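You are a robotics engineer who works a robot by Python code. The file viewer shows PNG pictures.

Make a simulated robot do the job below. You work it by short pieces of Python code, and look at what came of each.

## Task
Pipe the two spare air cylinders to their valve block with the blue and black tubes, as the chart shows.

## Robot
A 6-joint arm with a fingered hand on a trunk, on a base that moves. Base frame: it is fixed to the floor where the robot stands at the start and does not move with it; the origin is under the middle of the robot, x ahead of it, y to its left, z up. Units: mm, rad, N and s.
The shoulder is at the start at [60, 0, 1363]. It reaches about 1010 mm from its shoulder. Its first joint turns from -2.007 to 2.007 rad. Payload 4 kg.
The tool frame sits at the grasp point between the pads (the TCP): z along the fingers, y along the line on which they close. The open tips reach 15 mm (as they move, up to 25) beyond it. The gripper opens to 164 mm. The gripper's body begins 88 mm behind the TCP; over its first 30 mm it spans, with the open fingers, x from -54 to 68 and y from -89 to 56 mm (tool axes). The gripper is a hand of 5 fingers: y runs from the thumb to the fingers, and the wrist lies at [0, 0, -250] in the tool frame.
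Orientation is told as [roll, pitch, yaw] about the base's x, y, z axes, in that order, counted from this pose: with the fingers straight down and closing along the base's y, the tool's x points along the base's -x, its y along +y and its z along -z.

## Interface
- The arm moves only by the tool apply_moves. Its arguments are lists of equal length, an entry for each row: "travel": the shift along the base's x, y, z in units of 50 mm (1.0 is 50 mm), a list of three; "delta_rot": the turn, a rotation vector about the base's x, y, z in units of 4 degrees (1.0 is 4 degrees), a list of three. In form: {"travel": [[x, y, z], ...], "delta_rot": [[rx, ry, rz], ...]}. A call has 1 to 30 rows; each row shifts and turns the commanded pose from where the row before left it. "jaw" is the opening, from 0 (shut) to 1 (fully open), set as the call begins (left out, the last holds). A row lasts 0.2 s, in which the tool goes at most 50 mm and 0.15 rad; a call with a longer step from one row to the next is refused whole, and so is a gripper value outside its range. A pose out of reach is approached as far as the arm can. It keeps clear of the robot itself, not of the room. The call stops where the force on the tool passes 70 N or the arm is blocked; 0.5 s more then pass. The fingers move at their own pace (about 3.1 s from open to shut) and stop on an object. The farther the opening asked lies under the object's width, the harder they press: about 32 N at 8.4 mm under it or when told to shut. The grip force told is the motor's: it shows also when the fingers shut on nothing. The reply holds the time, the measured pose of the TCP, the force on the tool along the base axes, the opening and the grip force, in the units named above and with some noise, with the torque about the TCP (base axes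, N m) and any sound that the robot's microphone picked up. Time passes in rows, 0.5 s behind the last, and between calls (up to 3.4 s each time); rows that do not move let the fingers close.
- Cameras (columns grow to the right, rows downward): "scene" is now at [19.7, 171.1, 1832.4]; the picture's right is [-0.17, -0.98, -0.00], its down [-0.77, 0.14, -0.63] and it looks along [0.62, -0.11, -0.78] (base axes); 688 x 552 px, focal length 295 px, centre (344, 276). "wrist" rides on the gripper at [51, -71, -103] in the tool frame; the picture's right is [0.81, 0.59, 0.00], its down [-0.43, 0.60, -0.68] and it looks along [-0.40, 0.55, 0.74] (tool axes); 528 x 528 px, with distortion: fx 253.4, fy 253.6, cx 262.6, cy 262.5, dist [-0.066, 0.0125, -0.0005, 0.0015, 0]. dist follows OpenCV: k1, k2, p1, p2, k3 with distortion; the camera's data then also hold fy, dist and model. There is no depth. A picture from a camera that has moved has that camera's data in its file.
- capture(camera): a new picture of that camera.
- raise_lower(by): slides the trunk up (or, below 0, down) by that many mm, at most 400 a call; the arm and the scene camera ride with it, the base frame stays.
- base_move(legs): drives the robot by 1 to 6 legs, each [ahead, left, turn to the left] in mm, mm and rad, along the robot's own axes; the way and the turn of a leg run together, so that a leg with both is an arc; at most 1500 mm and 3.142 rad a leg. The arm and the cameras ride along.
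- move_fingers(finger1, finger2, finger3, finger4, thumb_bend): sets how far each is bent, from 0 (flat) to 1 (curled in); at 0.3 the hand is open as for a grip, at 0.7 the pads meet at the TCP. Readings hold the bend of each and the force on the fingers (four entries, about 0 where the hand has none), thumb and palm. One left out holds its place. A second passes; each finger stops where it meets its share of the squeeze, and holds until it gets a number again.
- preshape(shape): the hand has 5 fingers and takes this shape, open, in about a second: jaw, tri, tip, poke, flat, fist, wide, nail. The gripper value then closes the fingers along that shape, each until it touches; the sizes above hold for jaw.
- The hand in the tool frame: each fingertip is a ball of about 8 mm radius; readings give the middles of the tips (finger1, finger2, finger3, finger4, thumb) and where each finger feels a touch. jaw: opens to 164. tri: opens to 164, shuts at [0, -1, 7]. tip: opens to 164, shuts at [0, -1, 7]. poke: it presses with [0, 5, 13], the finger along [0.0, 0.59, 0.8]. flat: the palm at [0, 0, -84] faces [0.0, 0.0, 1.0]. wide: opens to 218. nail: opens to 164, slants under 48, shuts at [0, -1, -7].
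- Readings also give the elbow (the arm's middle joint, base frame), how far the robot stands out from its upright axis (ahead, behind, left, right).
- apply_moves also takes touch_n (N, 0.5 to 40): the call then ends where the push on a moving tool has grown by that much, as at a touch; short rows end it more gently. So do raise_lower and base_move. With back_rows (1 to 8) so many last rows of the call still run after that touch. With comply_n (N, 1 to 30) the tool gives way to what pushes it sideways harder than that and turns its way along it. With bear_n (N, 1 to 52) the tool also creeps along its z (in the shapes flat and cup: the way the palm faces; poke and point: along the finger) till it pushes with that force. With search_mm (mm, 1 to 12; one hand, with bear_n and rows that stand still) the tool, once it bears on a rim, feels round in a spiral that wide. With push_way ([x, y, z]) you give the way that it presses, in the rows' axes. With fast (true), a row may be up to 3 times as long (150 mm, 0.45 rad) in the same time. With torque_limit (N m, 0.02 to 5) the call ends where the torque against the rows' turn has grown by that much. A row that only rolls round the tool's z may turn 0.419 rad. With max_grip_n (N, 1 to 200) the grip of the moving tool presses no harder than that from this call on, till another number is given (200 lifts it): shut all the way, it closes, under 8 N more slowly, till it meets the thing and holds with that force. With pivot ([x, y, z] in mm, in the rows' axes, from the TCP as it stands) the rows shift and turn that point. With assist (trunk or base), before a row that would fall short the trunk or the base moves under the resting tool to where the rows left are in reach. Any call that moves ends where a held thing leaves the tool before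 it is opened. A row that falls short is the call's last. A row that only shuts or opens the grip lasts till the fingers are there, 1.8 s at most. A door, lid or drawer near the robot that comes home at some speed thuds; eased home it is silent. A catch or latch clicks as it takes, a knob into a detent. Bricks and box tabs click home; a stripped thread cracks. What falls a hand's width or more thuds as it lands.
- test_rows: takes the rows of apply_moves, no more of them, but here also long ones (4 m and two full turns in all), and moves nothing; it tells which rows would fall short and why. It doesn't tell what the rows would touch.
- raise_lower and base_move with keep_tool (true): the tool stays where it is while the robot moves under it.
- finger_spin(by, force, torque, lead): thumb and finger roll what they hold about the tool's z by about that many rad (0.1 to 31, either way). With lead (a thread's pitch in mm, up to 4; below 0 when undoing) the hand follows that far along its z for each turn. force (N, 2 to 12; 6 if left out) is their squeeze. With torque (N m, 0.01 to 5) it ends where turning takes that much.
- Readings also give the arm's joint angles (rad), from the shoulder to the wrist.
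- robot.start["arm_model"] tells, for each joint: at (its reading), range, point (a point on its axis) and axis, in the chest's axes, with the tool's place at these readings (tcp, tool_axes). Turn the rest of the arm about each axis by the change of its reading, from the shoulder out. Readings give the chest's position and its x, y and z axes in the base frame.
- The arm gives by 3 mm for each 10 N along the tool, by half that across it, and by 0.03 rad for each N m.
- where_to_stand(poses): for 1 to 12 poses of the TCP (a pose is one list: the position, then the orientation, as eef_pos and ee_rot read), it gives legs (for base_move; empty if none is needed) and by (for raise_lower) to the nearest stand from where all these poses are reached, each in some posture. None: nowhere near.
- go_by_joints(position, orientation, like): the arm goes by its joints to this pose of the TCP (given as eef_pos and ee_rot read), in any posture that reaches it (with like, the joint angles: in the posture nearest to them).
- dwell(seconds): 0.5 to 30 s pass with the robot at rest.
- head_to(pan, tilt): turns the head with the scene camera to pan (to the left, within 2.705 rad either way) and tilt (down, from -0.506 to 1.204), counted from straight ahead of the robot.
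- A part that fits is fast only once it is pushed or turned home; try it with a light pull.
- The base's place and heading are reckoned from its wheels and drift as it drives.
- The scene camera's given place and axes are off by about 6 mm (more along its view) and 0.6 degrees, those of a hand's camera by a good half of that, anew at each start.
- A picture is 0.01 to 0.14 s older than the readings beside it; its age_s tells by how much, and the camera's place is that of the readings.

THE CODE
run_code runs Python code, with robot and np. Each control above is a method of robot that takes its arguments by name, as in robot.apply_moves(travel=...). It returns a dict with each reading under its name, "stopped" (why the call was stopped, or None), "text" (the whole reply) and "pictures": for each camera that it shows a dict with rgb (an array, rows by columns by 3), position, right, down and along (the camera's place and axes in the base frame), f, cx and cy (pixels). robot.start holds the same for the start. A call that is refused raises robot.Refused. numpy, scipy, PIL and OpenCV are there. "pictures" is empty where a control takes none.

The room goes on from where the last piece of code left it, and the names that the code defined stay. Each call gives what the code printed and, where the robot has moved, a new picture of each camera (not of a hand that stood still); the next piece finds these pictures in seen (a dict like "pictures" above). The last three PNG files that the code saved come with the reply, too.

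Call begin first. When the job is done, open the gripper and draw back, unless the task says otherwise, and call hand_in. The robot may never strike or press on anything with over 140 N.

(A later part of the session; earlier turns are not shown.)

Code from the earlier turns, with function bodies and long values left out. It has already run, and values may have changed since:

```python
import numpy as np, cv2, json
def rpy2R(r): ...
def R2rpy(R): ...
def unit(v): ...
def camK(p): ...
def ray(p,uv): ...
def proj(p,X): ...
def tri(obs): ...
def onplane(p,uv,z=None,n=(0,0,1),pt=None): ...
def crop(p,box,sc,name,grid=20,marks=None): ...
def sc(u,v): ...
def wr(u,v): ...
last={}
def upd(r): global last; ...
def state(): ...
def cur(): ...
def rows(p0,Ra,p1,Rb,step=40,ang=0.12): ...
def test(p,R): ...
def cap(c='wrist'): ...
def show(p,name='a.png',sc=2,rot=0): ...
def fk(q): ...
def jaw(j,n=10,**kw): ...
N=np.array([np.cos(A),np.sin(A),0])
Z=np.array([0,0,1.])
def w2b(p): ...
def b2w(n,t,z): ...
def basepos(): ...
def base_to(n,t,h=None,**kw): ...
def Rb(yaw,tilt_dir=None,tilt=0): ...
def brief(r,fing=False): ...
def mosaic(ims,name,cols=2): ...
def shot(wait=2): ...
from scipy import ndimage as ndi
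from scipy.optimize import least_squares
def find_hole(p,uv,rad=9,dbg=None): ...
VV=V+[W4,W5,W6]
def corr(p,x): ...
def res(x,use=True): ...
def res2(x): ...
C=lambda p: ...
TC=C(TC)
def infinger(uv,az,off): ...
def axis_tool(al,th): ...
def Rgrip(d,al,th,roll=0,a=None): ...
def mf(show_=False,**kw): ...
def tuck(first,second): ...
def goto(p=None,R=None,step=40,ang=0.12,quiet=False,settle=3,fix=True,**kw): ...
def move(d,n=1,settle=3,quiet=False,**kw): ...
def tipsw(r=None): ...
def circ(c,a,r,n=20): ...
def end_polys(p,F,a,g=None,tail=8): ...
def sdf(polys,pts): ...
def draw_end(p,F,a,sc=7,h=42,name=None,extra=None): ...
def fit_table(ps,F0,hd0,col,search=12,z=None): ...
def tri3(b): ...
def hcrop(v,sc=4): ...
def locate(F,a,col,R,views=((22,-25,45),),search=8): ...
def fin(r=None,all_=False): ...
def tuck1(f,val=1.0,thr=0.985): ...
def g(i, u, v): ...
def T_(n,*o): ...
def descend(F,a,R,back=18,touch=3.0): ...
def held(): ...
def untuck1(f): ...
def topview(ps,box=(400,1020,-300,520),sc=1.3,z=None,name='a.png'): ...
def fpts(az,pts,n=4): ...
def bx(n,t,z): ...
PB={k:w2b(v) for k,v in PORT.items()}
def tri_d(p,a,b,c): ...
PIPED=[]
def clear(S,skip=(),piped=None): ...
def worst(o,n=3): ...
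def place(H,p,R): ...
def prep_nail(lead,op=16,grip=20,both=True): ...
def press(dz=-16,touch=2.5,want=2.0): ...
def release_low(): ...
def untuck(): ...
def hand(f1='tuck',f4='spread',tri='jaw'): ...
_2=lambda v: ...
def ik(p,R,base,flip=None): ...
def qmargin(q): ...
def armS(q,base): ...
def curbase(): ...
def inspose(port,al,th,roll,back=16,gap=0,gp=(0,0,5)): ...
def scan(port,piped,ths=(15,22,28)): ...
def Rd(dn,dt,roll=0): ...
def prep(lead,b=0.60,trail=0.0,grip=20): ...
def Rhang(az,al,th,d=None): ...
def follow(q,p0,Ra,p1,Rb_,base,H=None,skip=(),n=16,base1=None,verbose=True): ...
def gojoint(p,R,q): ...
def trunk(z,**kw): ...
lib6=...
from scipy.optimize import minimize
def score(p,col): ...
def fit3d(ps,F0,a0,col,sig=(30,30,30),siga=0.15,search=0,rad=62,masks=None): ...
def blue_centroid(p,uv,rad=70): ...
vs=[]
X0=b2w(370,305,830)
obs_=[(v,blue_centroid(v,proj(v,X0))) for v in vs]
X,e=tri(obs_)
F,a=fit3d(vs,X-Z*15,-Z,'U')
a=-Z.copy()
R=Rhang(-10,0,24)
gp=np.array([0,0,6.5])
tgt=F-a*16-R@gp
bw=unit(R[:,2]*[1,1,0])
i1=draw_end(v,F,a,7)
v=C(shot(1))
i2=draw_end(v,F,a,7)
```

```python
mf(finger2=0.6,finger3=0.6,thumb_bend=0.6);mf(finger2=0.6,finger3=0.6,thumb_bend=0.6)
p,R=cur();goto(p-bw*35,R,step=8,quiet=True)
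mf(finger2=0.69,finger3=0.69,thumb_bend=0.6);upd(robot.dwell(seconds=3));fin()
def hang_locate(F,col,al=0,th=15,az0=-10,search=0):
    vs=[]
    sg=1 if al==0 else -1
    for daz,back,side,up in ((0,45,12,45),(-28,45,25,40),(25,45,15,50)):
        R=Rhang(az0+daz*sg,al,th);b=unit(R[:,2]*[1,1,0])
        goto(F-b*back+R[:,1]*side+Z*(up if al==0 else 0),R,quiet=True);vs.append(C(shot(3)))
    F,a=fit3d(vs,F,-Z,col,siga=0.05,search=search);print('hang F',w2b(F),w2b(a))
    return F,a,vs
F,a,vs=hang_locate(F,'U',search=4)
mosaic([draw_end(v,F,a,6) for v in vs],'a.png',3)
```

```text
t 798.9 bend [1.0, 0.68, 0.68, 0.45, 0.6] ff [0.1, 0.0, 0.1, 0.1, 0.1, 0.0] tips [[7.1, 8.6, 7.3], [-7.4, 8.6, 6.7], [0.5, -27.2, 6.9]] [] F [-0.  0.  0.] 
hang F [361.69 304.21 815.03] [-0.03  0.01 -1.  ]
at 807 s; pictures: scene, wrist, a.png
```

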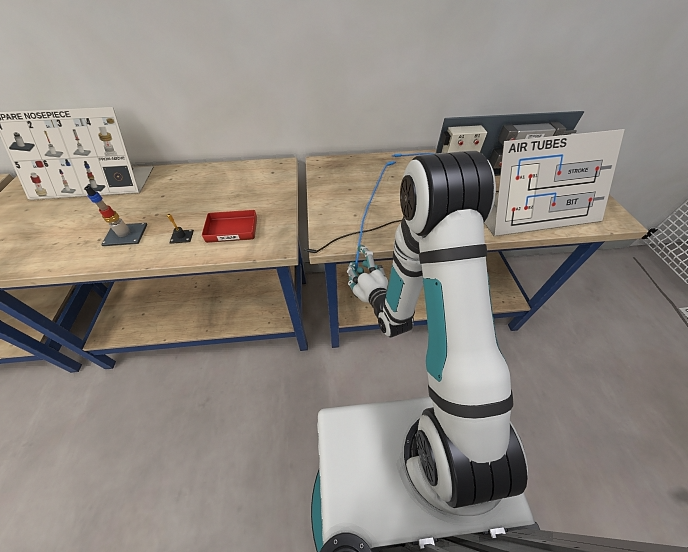

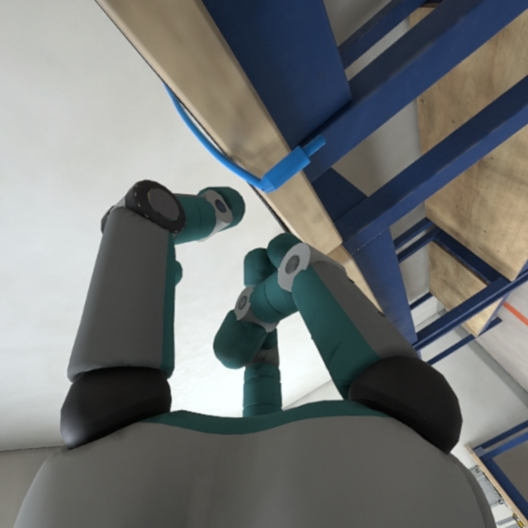

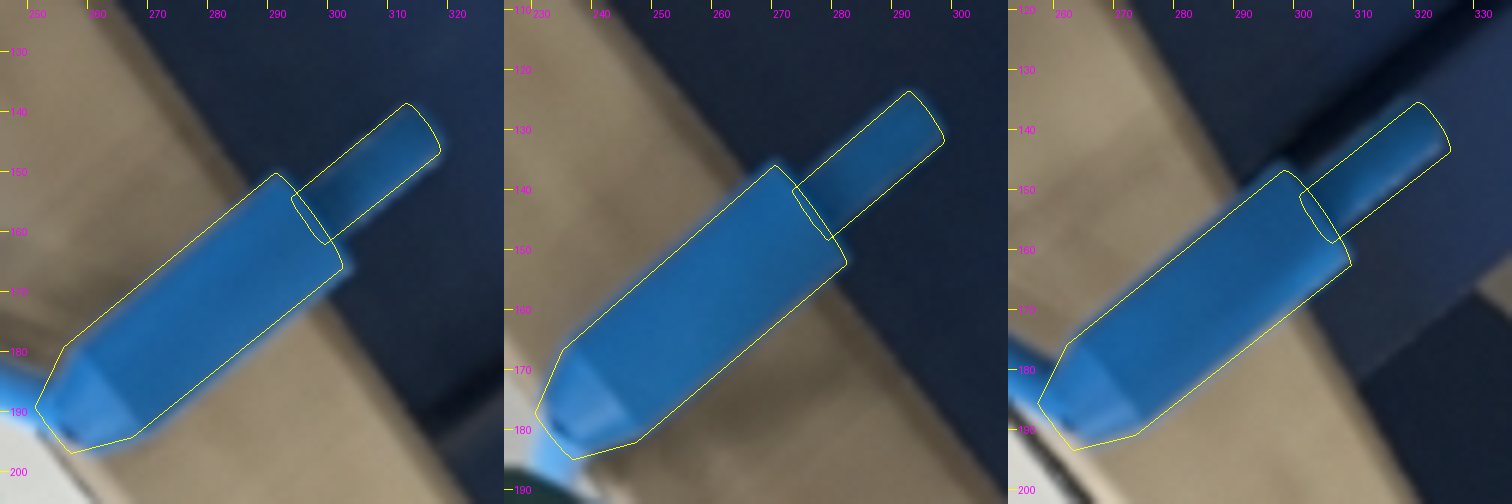

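```python
def inhand(v,col,F0,a0,sig=(30,0.7,30),siga=0.3):
    q=dict(TC);q['rgb']=v['rgb'];return q
a=-Z.copy()
R=Rhang(-10,0,15);bw=unit(R[:,2]*[1,1,0])
tgt=F-a*16-R@np.array([0,-6.5,8.0])
goto(tgt-bw*35,R,quiet=True)
goto(tgt,R,step=8,quiet=True)
goto(tgt-R[:,1]*3,R,step=2)
v=C(shot(2));i1=draw_end(v,F,a,6)
mf(thumb_bend=0.70);fin();upd(robot.dwell(seconds=2));fin()
v=C(shot(1));i2=draw_end(v,F,a,6)
upd(robot.dwell(seconds=8));fin()
v=C(shot(1));i3=draw_end(v,F,a,6)
mosaic([i1,i2,i3],'a.png',3)
```

```text
pos(b) [355.4 310.1 832.9] F(b) [-0.1 -0.   0.1] T [0.01 0.01 0.01] stop None q [-0.35  0.86  0.    2.23  0.54 -1.27 -1.6 ]
t 814.8 bend [1.0, 0.65, 0.65, 0.45, 0.7] ff [0.1, 6.0, 6.7, 0.0, 11.0, 0.1] tips [[6.8, 13.5, 8.8], [-6.3, 14.0, 8.8], [-0.2, -8.6, 8.4]] ['touch: [-, [5.2, 9.4, 9.7], [-6.5, 9.1, 9.1], -, [-0.9, -4.6, 9.0]]'] F [ 0.1 -0.  -0. ] 
t 817.1 bend [1.0, 0.65, 0.65, 0.45, 0.69] ff [0.0, 8.5, 8.4, 0.1, 15.4, 0.0] tips [[6.8, 14.1, 8.7], [-7.9, 14.2, 9.3], [0.3, -7.9, 6.1]] ['touch: [-, [5.9, 9.1, 9.6], [-7.1, 8.7, 8.3], -, [0.5, -3.6, 7.4]]'] F [0.2 0.  0.1] 
t 825.3 bend [1.0, 0.65, 0.65, 0.45, 0.69] ff [0.0, 8.4, 8.4, 0.1, 15.3, 0.0] tips [[6.8, 14.1, 8.7], [-7.9, 14.2, 9.3], [0.3, -7.9, 6.1]] ['touch: [-, [5.3, 9.4, 9.9], [-7.8, 9.0, 7.7], -, [-0.4, -2.5, 7.2]]'] F [ 0.1 -0.1  0.2]
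at 826 s; pictures: scene, wrist, a.png
```

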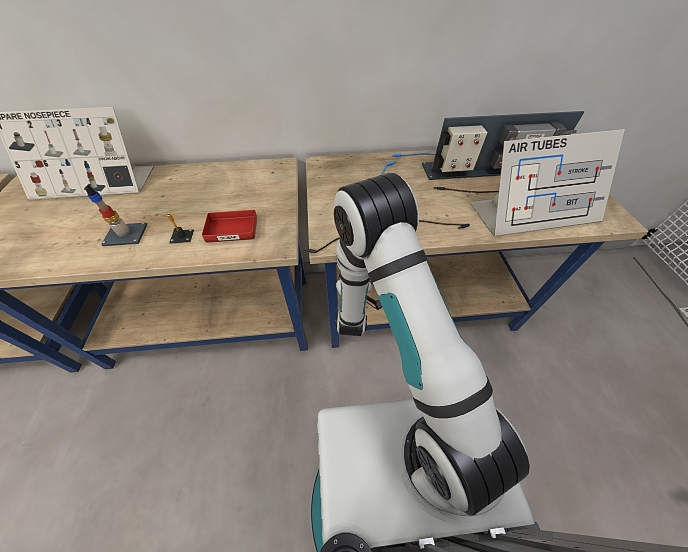

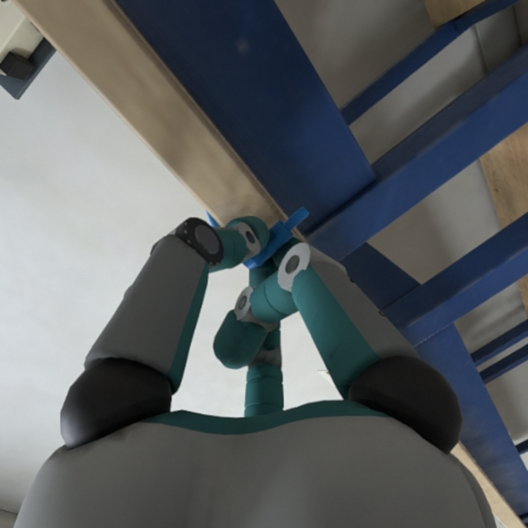

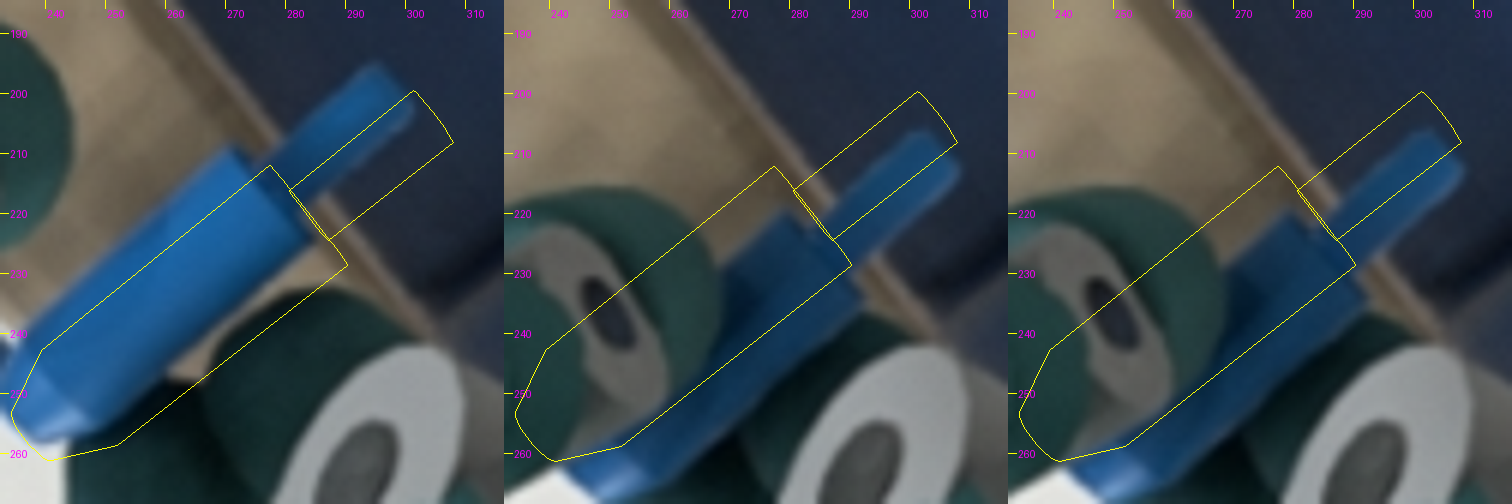

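```python
import re
def touches(n=3):
    out=[]
    for i in range(n):
        r=upd(robot.dwell(seconds=0.5));l=[l for l in r['text'].split('\n') if l.startswith('touch')]
        if not l: return None
        t=json.loads(l[0][6:].replace('-,','null,').replace('-]','null]'))
        if any(t[i] is None for i in (1,2,4)): return None
        out.append([t[1],t[2],t[4]])
    return np.mean(out,0)
def toolcam(v):
    q=dict(TC);q['rgb']=v['rgb'];return q
def fit_hand(vs,col,al=0,x0=None,tc=None,verbose=True):
    """x=(y0,z0,alpha,theta,s) -> F,a in the tool frame"""
    tc=touches(4) if tc is None else tc
    y0=(tc[0,1]+tc[1,1])/4+tc[2,1]/2;z0=(tc[0,2]+tc[1,2])/4+tc[2,2]/2
    a0=al+np.degrees(np.arctan2(tc[0,1]-tc[1,1],tc[0,0]-tc[1,0]))*0.5
    def un(x):
        a=axis_tool(x[2],x[3]);return np.array([0,x[0],x[1]])+a*x[4],a
    x=np.array([y0,z0,a0,15,16.]) if x0 is None else np.array(x0,float)
    data=[]
    for v in vs:
        p=toolcam(v);s,bad=score(p,col);uv=proj(p,un(x)[0]);yy,xx=np.mgrid[0:528,0:528]
        m=(np.hypot(xx-uv[0],yy-uv[1])<42)&~bad
        ax=unit(proj(p,un(x)[0]+un(x)[1]*10)-uv);m&=((xx-uv[0])*ax[0]+(yy-uv[1])*ax[1])>-16
        data.append((p,np.c_[xx[m],yy[m]].astype(float),s[m]))
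    def cost(x):
        F,a=un(x);c=0
        for p,pts,s in data:
            m=1/(1+np.exp(np.clip(sdf(end_polys(p,F,a,tail=0),pts)/0.4,-30,30)));c+=(m*(1-2*s)).sum()/len(data)
        return c+4*(((x[0]-y0)/0.6)**2+((x[1]-z0)/1.0)**2+((x[2]-a0)/2.0)**2)
    for it in range(3):
        x=minimize(cost,x,method='Nelder-Mead',options=dict(initial_simplex=np.vstack([x,x+np.diag([1,1,3,3,2])]),xatol=0.02,fatol=0.05,maxfev=700)).x
    if verbose: print('touch',tc.round(1).tolist(),'prior',round(y0,1),round(z0,1),round(a0,1),'fit y,z,al,th,s',x.round(1))
    return un(x)+(x,)
p,R=cur();goto(p+Z*90-bw*10,R,step=10,quiet=True);fin()
v=shot(1)
Ft,at,xh=fit_hand([v],'U');draw_end(toolcam(v),Ft,at,9,42,'a.png')
def inspose2(port,Ft,at,roll,gap=0,d=None):
    R=Rgrip(N if d is None else d,0,0,roll,a=at);return b2w(*PB[port])-N*gap-R@Ft,R
def HG(f1,f4,dy=3):
    H=hand(f1,f4);H[:39,1]+=dy*np.clip((H[:39,2]+88)/95,0,1);return H
H=HG('tuck','half')
for roll in list(range(-75,-50,5))+list(range(20,90,5)):
    print(roll,worst(clear(place(H,*inspose2('B2',Ft,at,roll)),skip=('B2',))))
```

```text
t 829.3 bend [1.0, 0.65, 0.65, 0.45, 0.69] ff [0.0, 8.4, 8.4, 0.1, 15.2, 0.1] tips [[6.8, 14.1, 8.7], [-7.9, 14.2, 9.3], [0.3, -7.9, 6.1]] ['touch: [-, [6.3, 9.0, 9.8], [-7.1, 9.2, 7.5], -, [0.2, -3.3, 6.8]]'] F [ 0.3  0.2 -0.2] 
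touch [[6.0, 9.0, 10.3], [-6.6, 9.3, 8.4], [-0.3, -2.8, 6.9]] prior 3.2 8.1 -0.7 fit y,z,al,th,s [  3.1   8.1  -0.7  34.1 -14.6]
-75 [('block', -14.7), ('cylS', 8.1), ('Sc', 10.0)]
-70 [('block', -14.7), ('cylS', 15.1), ('Bc', 19.8)]
-65 [('block', -14.7), ('chart2', 12.4), ('B1', 17.0)]
-60 [('block', -14.7), ('chart2', 5.0), ('B1', 13.9)]
-55 [('block', -14.7), ('chart2', -1.9), ('B1', 12.0)]
20 [('block', -14.7), ('A1', -7.8), ('B1', -2.2)]
25 [('block', -14.7), ('A1', -8.0), ('A2', -2.8)]
30 [('block', -14.7), ('A1', -4.9), ('A2', -4.9)]
35 [('block', -14.7), ('A2', -5.4), ('A1', 2.2)]
40 [('block', -14.7), ('A2', -5.4), ('B1', 10.2)]
45 [('block', -14.7), ('A2', -4.7), ('A1', 7.7)]
50 [('block', -14.7), ('A2', -2.5), ('A1', 6.3)]
55 [('block', -14.7), ('A2', 0.8), ('A1', 6.6)]
60 [('block', -14.7), ('A2', 0.4), ('A1', 8.8)]
65 [('block', -14.7), ('A2', -4.8), ('sol2', 11.5)]
70 [('block', -14.7), ('A2', -10.0), ('sol2', 10.7)]
75 [('A2', -15.1), ('block', -14.7), ('sol2', 10.5)]
80 [('A2', -16.7), ('block', -14.7), ('table', 5.5)]
85 [('block', -14.7), ('A2', -13.4), ('table', -6.1)]
at 832 s; pictures: scene, wrist, a.png
```

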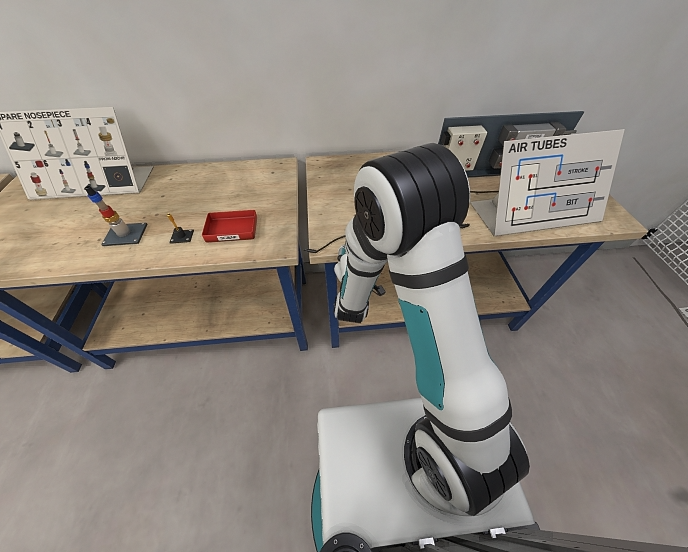

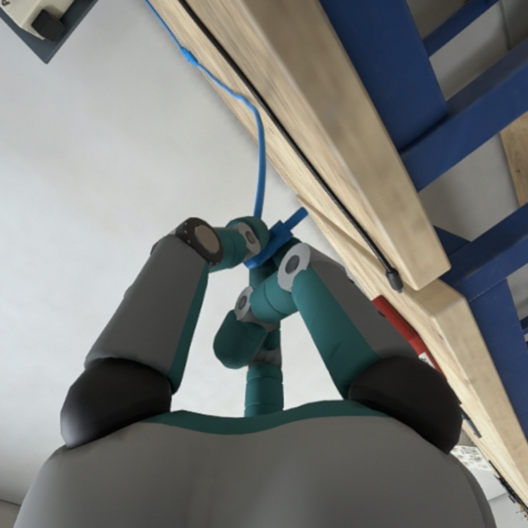

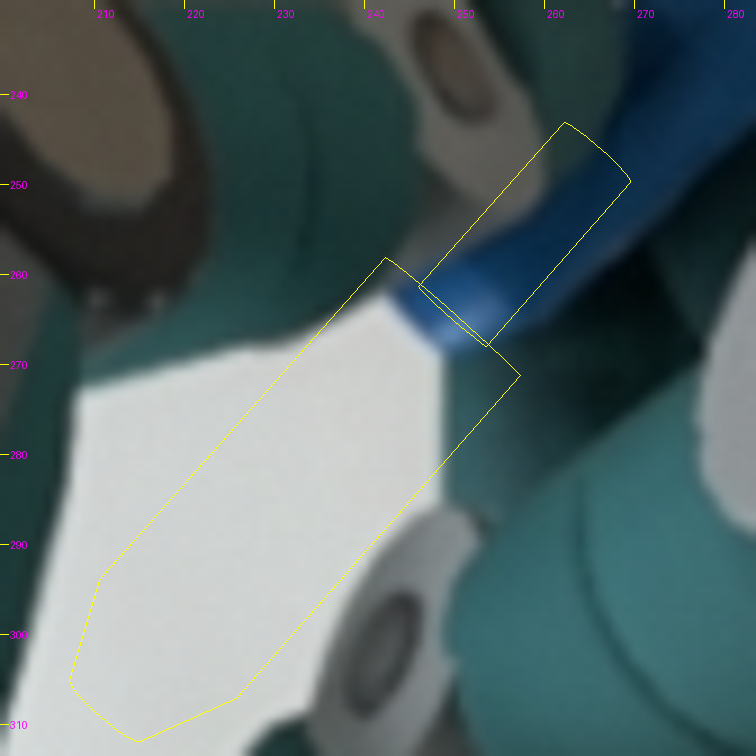

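```python
_score=score
def score(p,col):
    if col!='V': return _score(p,col)
    im=p['rgb'].astype(float);r,g,b=im[...,0],im[...,1],im[...,2]
    teal=(g>1.3*r+3)&(b<1.2*g)
    bg=max(np.percentile(r[190:230,290:330],80),60)
    s=np.clip((bg*0.97-r)/(bg*0.97-20),0,1)*((b-r)>6)
    return s,ndi.binary_dilation(teal,iterations=1)
p,R=cur();goto(p+Z*50,R,step=10,quiet=True);fin()
v=shot(1)
Ft,at,xh=fit_hand([v],'V');draw_end(toolcam(v),Ft,at,9,42,'a.png')
for roll in list(range(-75,-50,5))+list(range(20,90,5)):
    print(roll,worst(clear(place(H,*inspose2('B2',Ft,at,roll)),skip=('B2',))))
```

```text
t 833.3 bend [1.0, 0.65, 0.65, 0.45, 0.69] ff [0.0, 8.2, 8.4, 0.0, 15.3, 0.0] tips [[6.8, 14.1, 8.7], [-7.9, 14.2, 9.3], [0.3, -7.9, 6.1]] ['touch: [-, [5.8, 9.1, 10.4], [-7.1, 8.0, 8.0], -, [-0.3, -3.5, 7.0]]'] F [ 0.4  0.1 -0.1] 
touch [[5.7, 9.1, 9.8], [-6.7, 8.9, 8.1], [0.6, -2.9, 6.8]] prior 3.1 7.8 0.5 fit y,z,al,th,s [ 3.1  7.6  0.1 26.2 15.7]
-75 [('block', 14.6), ('Sc', 15.2), ('cylS', 19.1)]
-70 [('block', 14.6), ('chart2', 17.0), ('cylS', 24.3)]
-65 [('chart2', 8.5), ('block', 14.6), ('chart1', 29.5)]
-60 [('chart2', 0.5), ('block', 14.6), ('B1', 32.0)]
-55 [('chart2', -7.0), ('block', 14.6), ('B1', 30.6)]
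20 [('A1', 7.8), ('B1', 14.5), ('block', 14.6)]
25 [('A1', 7.8), ('B1', 14.5), ('block', 14.6)]
30 [('A1', 8.7), ('block', 14.6), ('B1', 15.2)]
35 [('A1', 12.6), ('block', 14.6), ('B1', 17.0)]
40 [('block', 14.6), ('A1', 18.9), ('A2', 19.1)]
45 [('block', 14.6), ('A2', 19.5), ('A1', 21.7)]
50 [('block', 14.6), ('A2', 15.7), ('A1', 20.3)]
55 [('A2', 11.9), ('block', 14.6), ('A1', 20.3)]
60 [('A2', 8.6), ('block', 14.6), ('A1', 21.8)]
65 [('A2', 6.3), ('block', 14.6), ('A1', 24.8)]
70 [('A2', 5.4), ('block', 14.6), ('sol2', 27.8)]
75 [('A2', 5.4), ('block', 14.6), ('table', 17.0)]
80 [('table', 4.9), ('A2', 5.4), ('block', 14.6)]
85 [('table', -6.7), ('A2', 5.4), ('block', 14.6)]
at 836 s; pictures: scene, wrist, a.png
```

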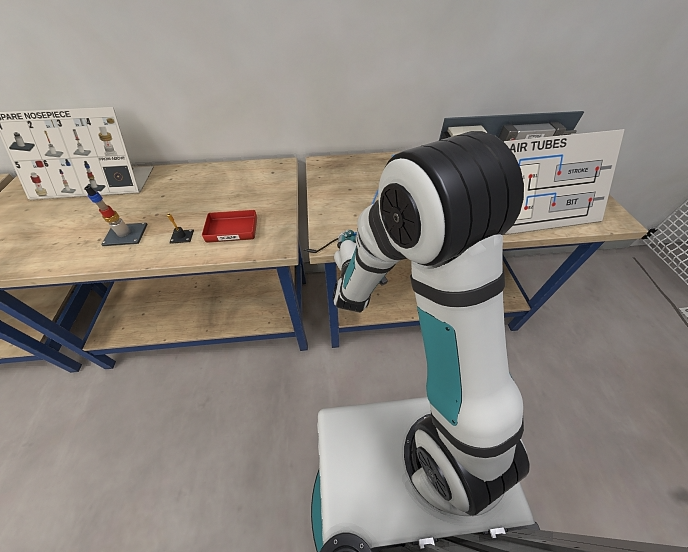

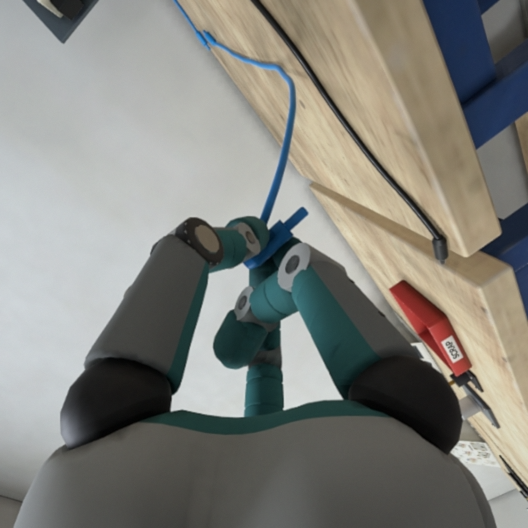

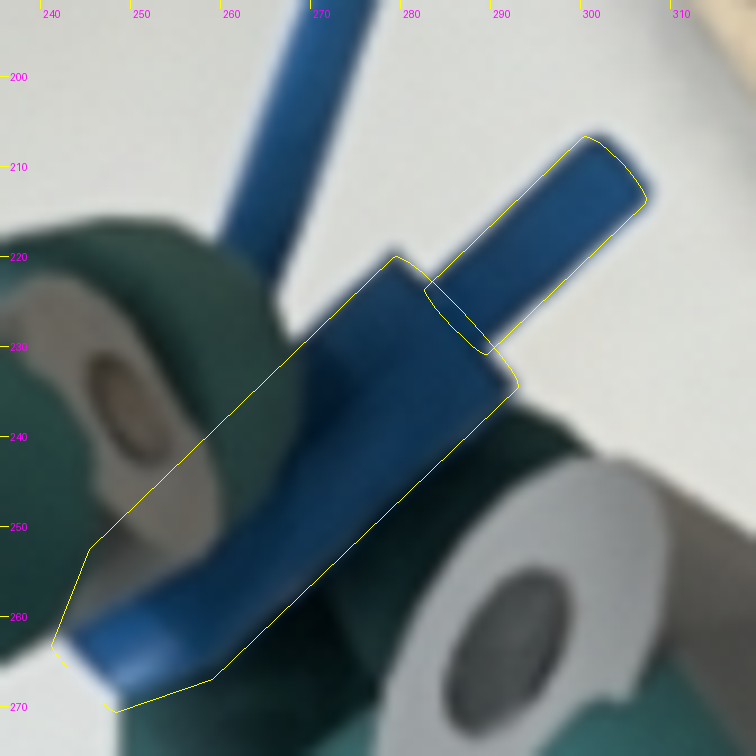

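```python
def held(): return last['finger forces'][4]>3
def chk():
    if not held(): raise RuntimeError('lost the sleeve: '+last['text'])
trunk(1280);chk()
base_to(-100,215);chk()
pI,RI=inspose2('B2',Ft,at,44)
p,R=cur();q=np.array(last['joint angles']);print(w2b(p),q)
p1=b2w(560,200,1120)
q1,_,_=follow(q,p,R,p1,RI,curbase(),H)
q2,_,_=follow(q1,p1,RI,b2w(620,50,1050),RI,curbase(),H,base1=(100,200,0,1280))
q3,_,_=follow(q2,b2w(620,50,1050),RI,pI-N*60,RI,(100,200,0,1280),H)
q4,_,_=follow(q3,pI-N*60,RI,pI,RI,(100,200,0,1280),H,skip=('B2',))
```

```text
base (array([-96.25, 213.41]), 0.112) None tcp [ 522.16  296.51 1154.7 ]
[ 522.16  296.51 1154.7 ] [-0.37  0.4   0.    2.4   0.63 -1.03 -1.77]
  q [-0.28  0.54  0.    1.89  1.88 -0.86 -0.53] margin 0.17 jump 0.12 [('table', 211.2), ('bench2', 230.5), ('sol1', 333.5)]
  q [-0.02  0.44  0.    2.38  1.26 -0.72  0.02] margin 0.19 jump 0.05 [('table', 158.8), ('sol1', 171.2), ('block', 176.6)]
  q [ 0.52  0.91  0.    1.94  0.59 -0.61  0.21] margin 0.19 jump 0.06 [('cb2', 34.0), ('table', 37.9), ('chart2', 54.5)]
  q [ 0.46  0.98  0.    1.76  0.78 -0.54  0.05] margin 0.63 jump 0.01 [('block', 14.6), ('A2', 19.4), ('A1', 22.2)]
at 841 s; pictures: scene, wrist
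```

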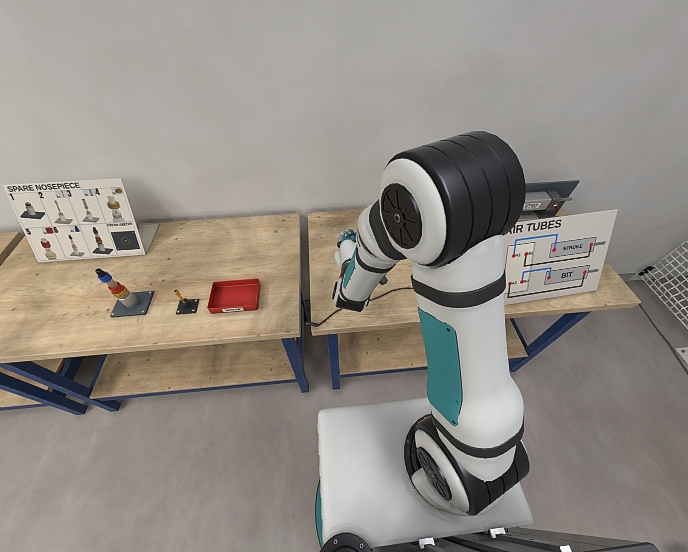

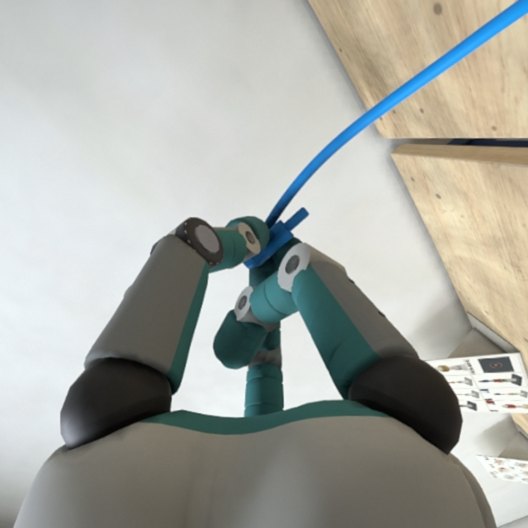

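```python
goto(p1,RI,step=15,ang=0.06);chk()
goto(b2w(540,50,1080),RI,step=15);chk()
base_to(100,200);chk()
goto(b2w(660,-60,1010),RI,step=15);chk()
v=C(shot(2))
crop(cap('scene'),(260,170,620,420),3,'b.png')
show(v,'a.png',2)
```

```text
pos(b) [ 560.   201.1 1119.4] F(b) [ 0.1  0.2 -0.4] T [-0.01  0.01 -0.02] stop None q [-0.28  0.52  0.    1.91  1.88 -0.86 -0.52]
  >> touch: [-, [5.6, 7.6, 9.7], [-6.5, 8.7, 8.5], -, [0.2, -3.3, 7.0]]
pos(b) [ 540.6   49.7 1079.7] F(b) [ 0.   0.4 -0.1] T [ 0.02 -0.02  0.07] stop None q [ 0.02  0.53  0.    2.04  1.52 -0.66 -0.36]
  >> touch: [-, [5.7, 8.8, 10.3], [-6.8, 8.9, 7.9], -, [0.5, -2.8, 7.4]]
base (array([ 99.65, 199.64]), 0.116) None tcp [ 738.22   35.59 1079.6 ]
pos(b) [ 663.7  -60.5 1010.2] F(b) [-0.  -0.  -0.3] T [-0.03  0.   -0.02] stop None q [ 0.26  0.62  0.    2.19  0.96 -0.64  0.07]
  >> touch: [-, [5.5, 9.2, 9.4], [-7.7, 9.6, 8.2], -, [0.2, -2.9, 6.3]]
at 866 s; pictures: scene, wrist, b.png, a.png
```

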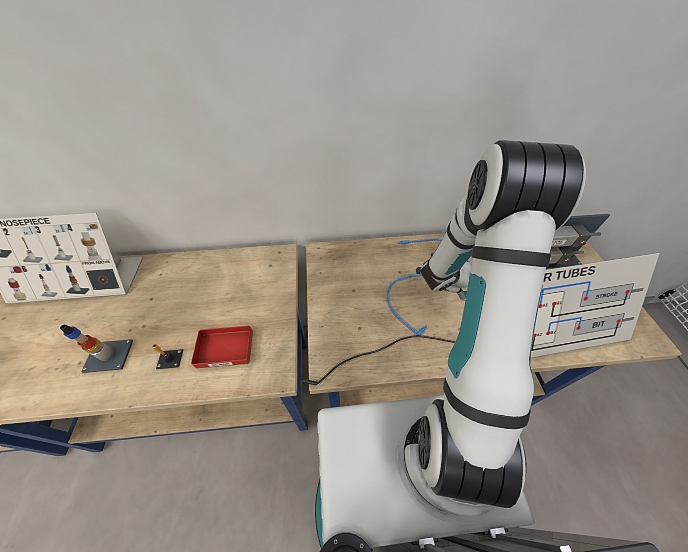

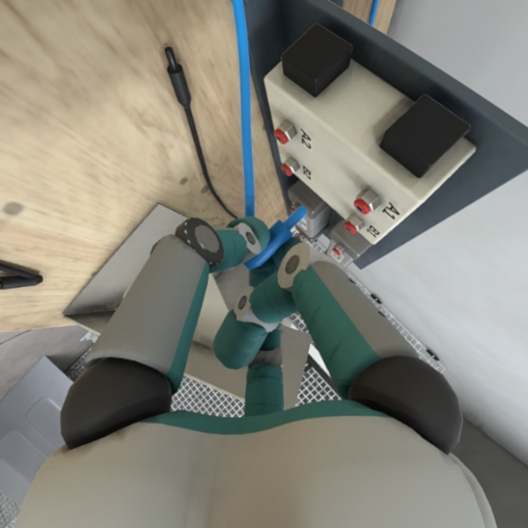

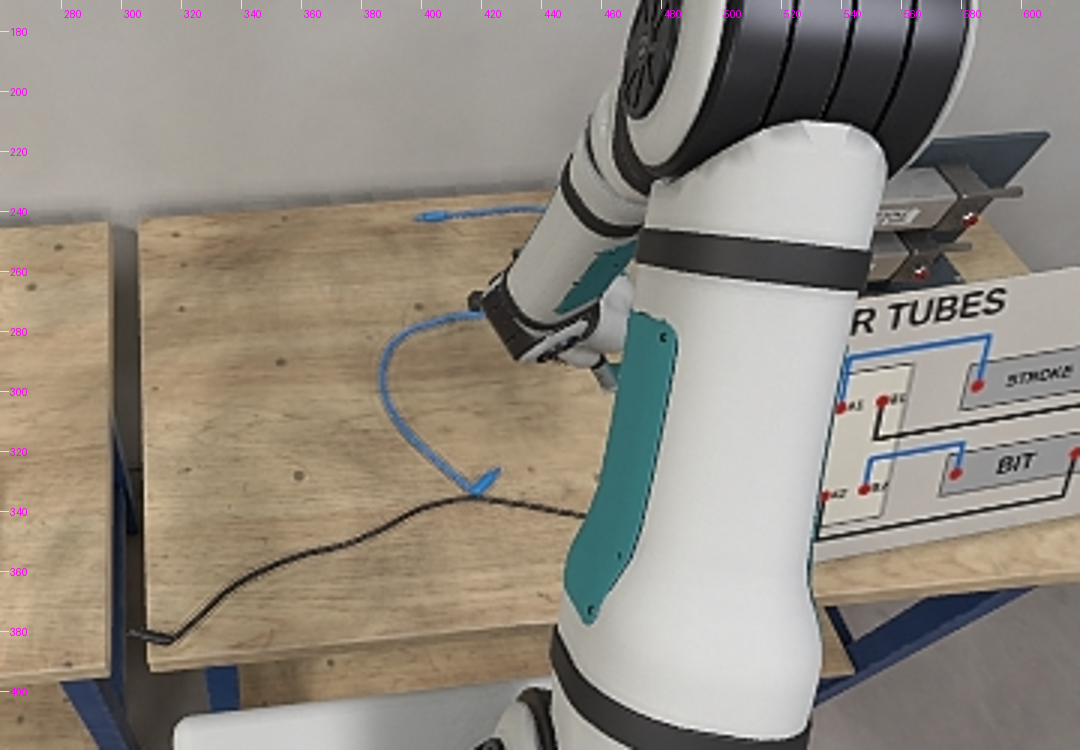

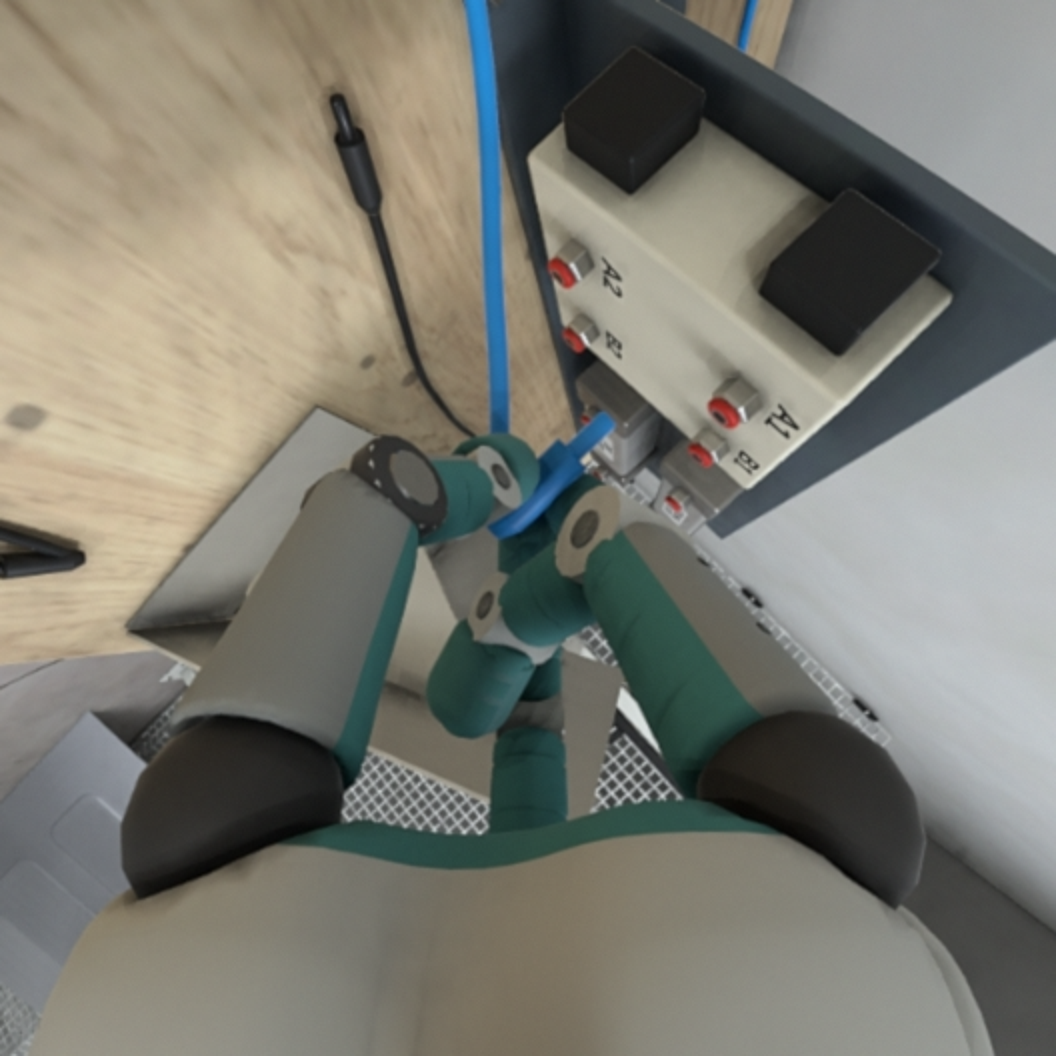

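```python
lib7=r'''
RING=dict(r=6.5,d=4.0)
def redscore(p):
    im=p['rgb'].astype(float);r,g,b=im[...,0],im[...,1],im[...,2]
    return np.clip(((r-g)/(r+g+10)-0.08)/0.34,0,1)
def ring_poly(p,X,d=None):
    d=N if d is None else d
    return cv2.convexHull(proj(p,np.vstack([circ(X,d,RING['r'],24),circ(X+d*RING['d'],d,RING['r'],24)])).astype(np.float32))[:,0]
def ring_obs(p,X,rad=14,fill=0.8):
    """centroid of the red blob (hull) near X's picture, or None"""
    if (X-p['position'])@p['along']<30: return None
    P_=ring_poly(p,X);c=P_.mean(0);A0=cv2.contourArea(P_);h=int(rad+np.ptp(P_,axis=0).max()/2+4);u,v=int(c[0]),int(c[1])
    if u-h<0 or v-h<0 or u+h>527 or v+h>527: return None
    S=4;w=cv2.resize(redscore(p)[v-h:v+h+1,u-h:u+h+1],None,fx=S,fy=S,interpolation=cv2.INTER_CUBIC)
    lab,n=ndi.label(w>0.5);best=None
    for i in range(1,n+1):
        pts=np.argwhere(lab==i)[:,::-1]
        if len(pts)<0.3*A0*S*S: continue
        hull=cv2.convexHull(pts.astype(np.float32));M=cv2.moments(hull);cc=np.array([M['m10'],M['m01']])/M['m00']
        cc=(cc+0.5)/S-0.5+[u-h,v-h];ar=M['m00']/S/S/A0;dd=np.linalg.norm(cc-c)
        if dd<rad and fill<ar<1.3 and (best is None or dd<best[2]): best=(cc,ar,dd)
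    return best
def ring_pred(p,X):
    M=cv2.moments(ring_poly(p,X));return np.array([M['m10'],M['m01']])/M['m00']
OFF=np.zeros(3)
def PW(k): return b2w(*(PB[k]+OFF))
def reloc(views,keys=None,sig=(6,6,2),rad=14,set_=True):
    global OFF
    ob=[]
    for j,p in enumerate(views):
        for k in (keys or PB):
            if k in PIPED: continue
            o=ring_obs(p,PW(k),rad)
            if o is not None: ob.append((p,k,o[0],j,o[1]))
    def f(x): return np.r_[np.concatenate([(ring_pred(p,b2w(*(PB[k]+x)))-uv)/0.5 for p,k,uv,_,_ in ob]),(x-OFF)/np.array(sig)]
    s=least_squares(f,OFF+0.01,diff_step=None,jac=lambda x:np.array([(f(x+e*0.3)-f(x-e*0.3))/0.6 for e in np.eye(3)]).T,loss='soft_l1',f_scale=2)
    print('offset',s.x.round(1),'sd',np.sqrt(np.diag(np.linalg.inv(s.jac.T@s.jac))).round(1),[(j,k,round(ar,2),(r_*0.5).round(1).tolist()) for (p,k,uv,j,ar),r_ in zip(ob,s.fun[:-3].reshape(-1,2))])
    if set_: OFF=s.x
    return s.x
'''
open('lib7.py','w').write(lib7);exec(lib7)
CV=[C(x) for x in VV]
for r_,d_ in ((6.5,4.0),(6.5,3.0),(7,3.5),(6.7,4.5)):
    RING.update(r=r_,d=d_);ars=[];ang=[]
    for p in CV:
        for k in ('A1','B1','A2','B2'):
            o=ring_obs(p,PW(k))
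            if o: ars.append(o[1]);ang.append(unit(p['position']-PW(k))@-N)
    print(r_,d_,len(ars),np.mean(ars).round(3),np.std(ars).round(3),np.polyfit(ang,ars,1))
RING.update(r=6.7,d=4.0)
import io,contextlib
with contextlib.redirect_stdout(io.StringIO()): x_=reloc(CV,['A1','B1','A2','B2'],set_=False)
print(x_)
reloc([v],set_=False)
```

```text
6.5 4.0 17 0.877 0.06 [0.05 0.84]
6.5 3.0 34 0.887 0.071 [0.11 0.81]
7 3.5 7 0.851 0.042 [-0.19  0.99]
6.7 4.5 8 0.861 0.031 [-0.04  0.89]
[-0.2   0.98  0.95]
offset [-1.5  0.9 -0.4] sd [0.5 1.4 0.6] [(0, 'B1', 0.81, [0.2, 0.1]), (0, 'A2', 0.84, [0.0, 0.6]), (0, 'B2', 0.96, [-0.2, -1.1])]
at 866 s; pictures: none, as the robot has not moved
```

```python
def ringfit(x):
    RING.update(r=x[0],d=x[1]);out=[]
    for p,k,uv,ar in robs:
        X=PW(k)+N*x[2];P_=ring_poly(p,X);out+=[(np.sqrt(cv2.contourArea(P_))-np.sqrt(ar))*2]+list(ring_pred(p,X)-uv)
    return np.array(out)
RING.update(r=6.2,d=3.2);robs=[]
for p in CV:
    for k in ('A1','B1','A2','B2'):
        o=ring_obs(p,PW(k),fill=0.7)
        if o: robs.append((p,k,o[0],o[1]*cv2.contourArea(ring_poly(p,PW(k)))))
s_=least_squares(ringfit,[6.2,3.2,0.01],jac=lambda x:np.array([(ringfit(x+e*0.1)-ringfit(x-e*0.1))/0.2 for e in np.eye(3)]).T,loss='soft_l1');print(len(robs),s_.x,np.std(s_.fun))
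RING.update(r=s_.x[0],d=s_.x[1])
vs=[v]
for p_,roll in (((665,-110,975),44),((668,-160,990),25),((672,-175,945),44)):
    R=inspose2('B2',Ft,at,roll)[1];o=clear(place(H,b2w(*p_),R));print(worst(o,2))
    if min(o.values())>15: goto(b2w(*p_),R,step=15,ang=0.06,quiet=True);chk();vs.append(C(shot(2)))
reloc(vs)
mosaic([crop(x,(180,90,440,300),3,None,20,[proj(x,PW(k)) for k in PB]) for x in vs],'a.png')
```

```text
47 [ 6.64 -0.95  4.13] 0.534555274231995
[('A1', 64.7), ('block', 75.0)]
[('chart2', 21.3), ('B1', 60.4)]
[('cb2', 51.3), ('table', 53.8)]
offset [ 0.6  1.5 -0.3] sd [1.2 5.2 0.5] [(0, 'Sc', 1.03, [0.2, -0.0]), (1, 'Sc', 1.18, [-0.2, 0.0])]
at 876 s; pictures: scene, wrist, a.png
```

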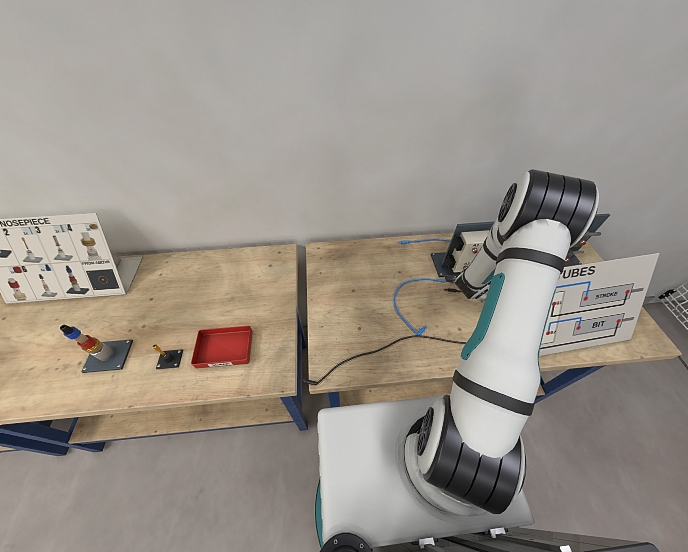

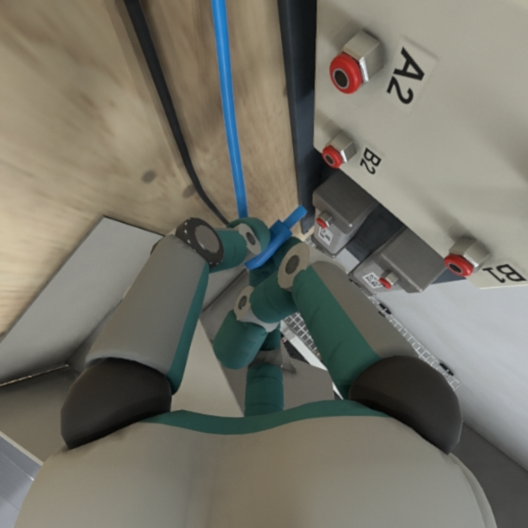

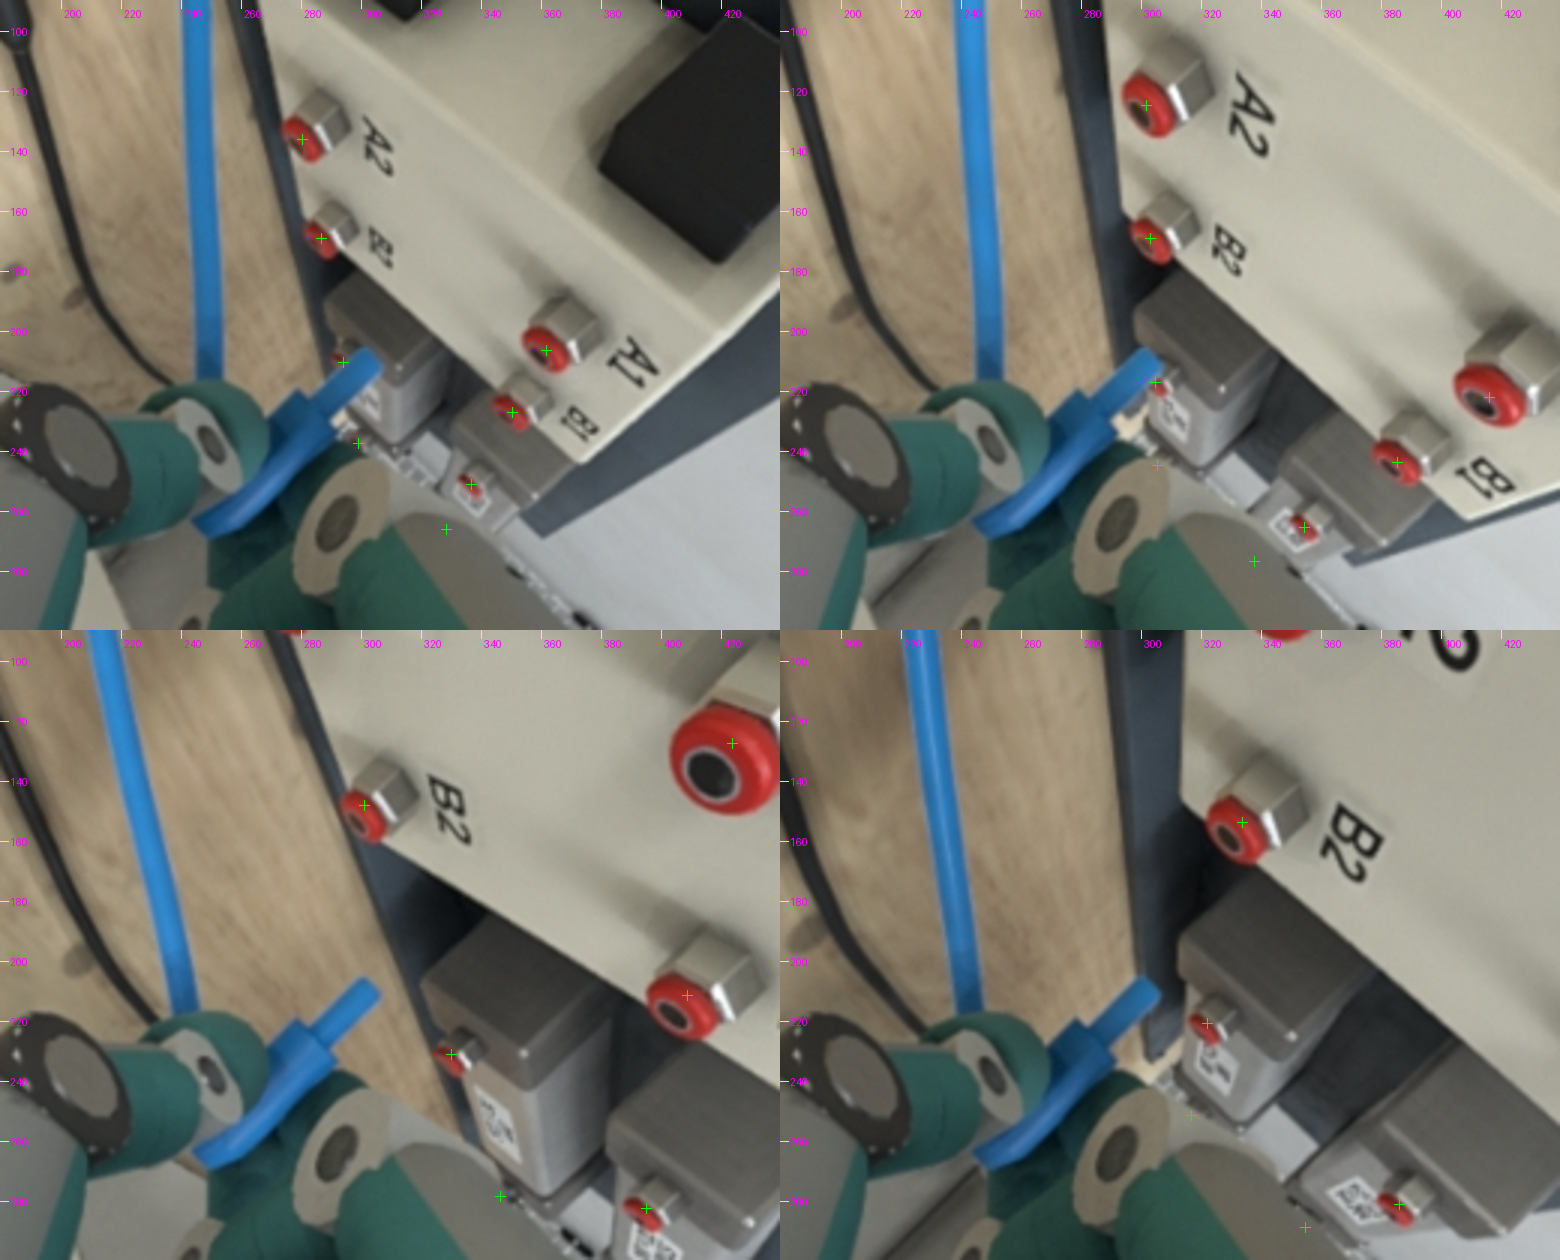

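```python
def find_hole2(p,X,rad=12):
    d=np.linalg.norm(X-p['position'])
    if (X-p['position'])@p['along']<30 or unit(p['position']-X)@-N<0.3: return None
    uv=proj(p,X);R_=6.6*253/((X-p['position'])@p['along']);h=int(rad+R_*1.6+4);u,v=int(round(uv[0])),int(round(uv[1]))
    if u-h<0 or v-h<0 or u+h>527 or v+h>527: return None
    S=4;w=cv2.resize(p['rgb'][v-h:v+h+1,u-h:u+h+1].astype(float),None,fx=S,fy=S,interpolation=cv2.INTER_CUBIC)
    # template: dark disc r=2.7 in a red face r 3.6..5.2
    def mask(r):
        P_=(proj(p,circ(X,N,r,32))-uv)*S;m=np.zeros((2*k+1,2*k+1),np.uint8);cv2.fillConvexPoly(m,np.round((P_+k)*16).astype(np.int32),255,cv2.LINE_AA,4);return m/255.
    k=int(R_*1.3*S)+3;disc=mask(2.6);ann=np.clip(mask(5.6)-mask(3.8),0,1)
    red=np.clip(w[...,0]-w[...,1],0,None)
    f=lambda im,m:cv2.filter2D(im,-1,m/m.sum())
    sc_=(f(w[...,0],ann)-f(w[...,0],disc))+0.7*(f(red,ann)-f(red,disc))
    sc_[f(red,ann)<28]=-1
    yy,xx=np.mgrid[0:w.shape[0],0:w.shape[1]];sc_[np.hypot(xx/S-h,yy/S-h)>rad]=-1
    iy,ix=np.unravel_index(np.argmax(sc_),sc_.shape)
    if sc_[iy,ix]<22: return None
    return np.array([u-h+(ix+0.5)/S-0.5,v-h+(iy+0.5)/S-0.5])
def reloc(views,keys=None,sig=(6,6,2),rad=14,set_=True,near=None,name='a.png',maxd=330):
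    global OFF
    ob=[]
    for j,p in enumerate(views):
        for k in (keys or PB):
            if k in PIPED or np.linalg.norm(PW(k)-p['position'])>maxd: continue
            o=find_hole2(p,PW(k),rad)
            if o is not None: ob.append((p,k,o,j,0.3+0.5*253/np.linalg.norm(PW(k)-p['position'])))
    def f(x): return np.r_[np.concatenate([(proj(p,b2w(*(PB[k]+x)))-uv)/w for p,k,uv,_,w in ob]),(x-OFF)/np.array(sig)]
    s=least_squares(f,OFF+0.01,jac=lambda x:np.array([(f(x+e*0.3)-f(x-e*0.3))/0.6 for e in np.eye(3)]).T,loss='soft_l1',f_scale=1.5)
    print('offset',s.x.round(1),'sd',np.sqrt(np.diag(np.linalg.inv(s.jac.T@s.jac))).round(1),[(j,k,(r_*w).round(1).tolist()) for (p,k,uv,j,w),r_ in zip(ob,s.fun[:-3].reshape(-1,2))])
    if set_: OFF=s.x
    if name: mosaic([crop(p,(int(uv[0])-18,int(uv[1])-18,int(uv[0])+19,int(uv[1])+19),5,None,0,uv) for p,k,uv,_,_ in ob],name,7)
OFF=np.zeros(3)
reloc(vs)
```

```text
offset [-2.1 -0.6 -0.4] sd [0.4 0.5 0.3] [(0, 'A1', [-0.4, 1.2]), (0, 'A2', [-0.2, 1.2]), (1, 'A1', [-2.2, 1.4]), (1, 'B1', [-1.1, 0.7]), (1, 'A2', [-0.9, 1.5]), (1, 'B2', [-10.7, -5.7]), (2, 'A1', [0.9, -1.2]), (2, 'B1', [0.9, -1.4]), (2, 'A2', [0.6, -1.1]), (2, 'B2', [0.7, -1.3]), (3, 'B1', [-0.1, -1.0]), (3, 'A2', [0.9, 1.3]), (3, 'B2', [0.9, -0.3])]
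at 876 s; pictures: a.png
```

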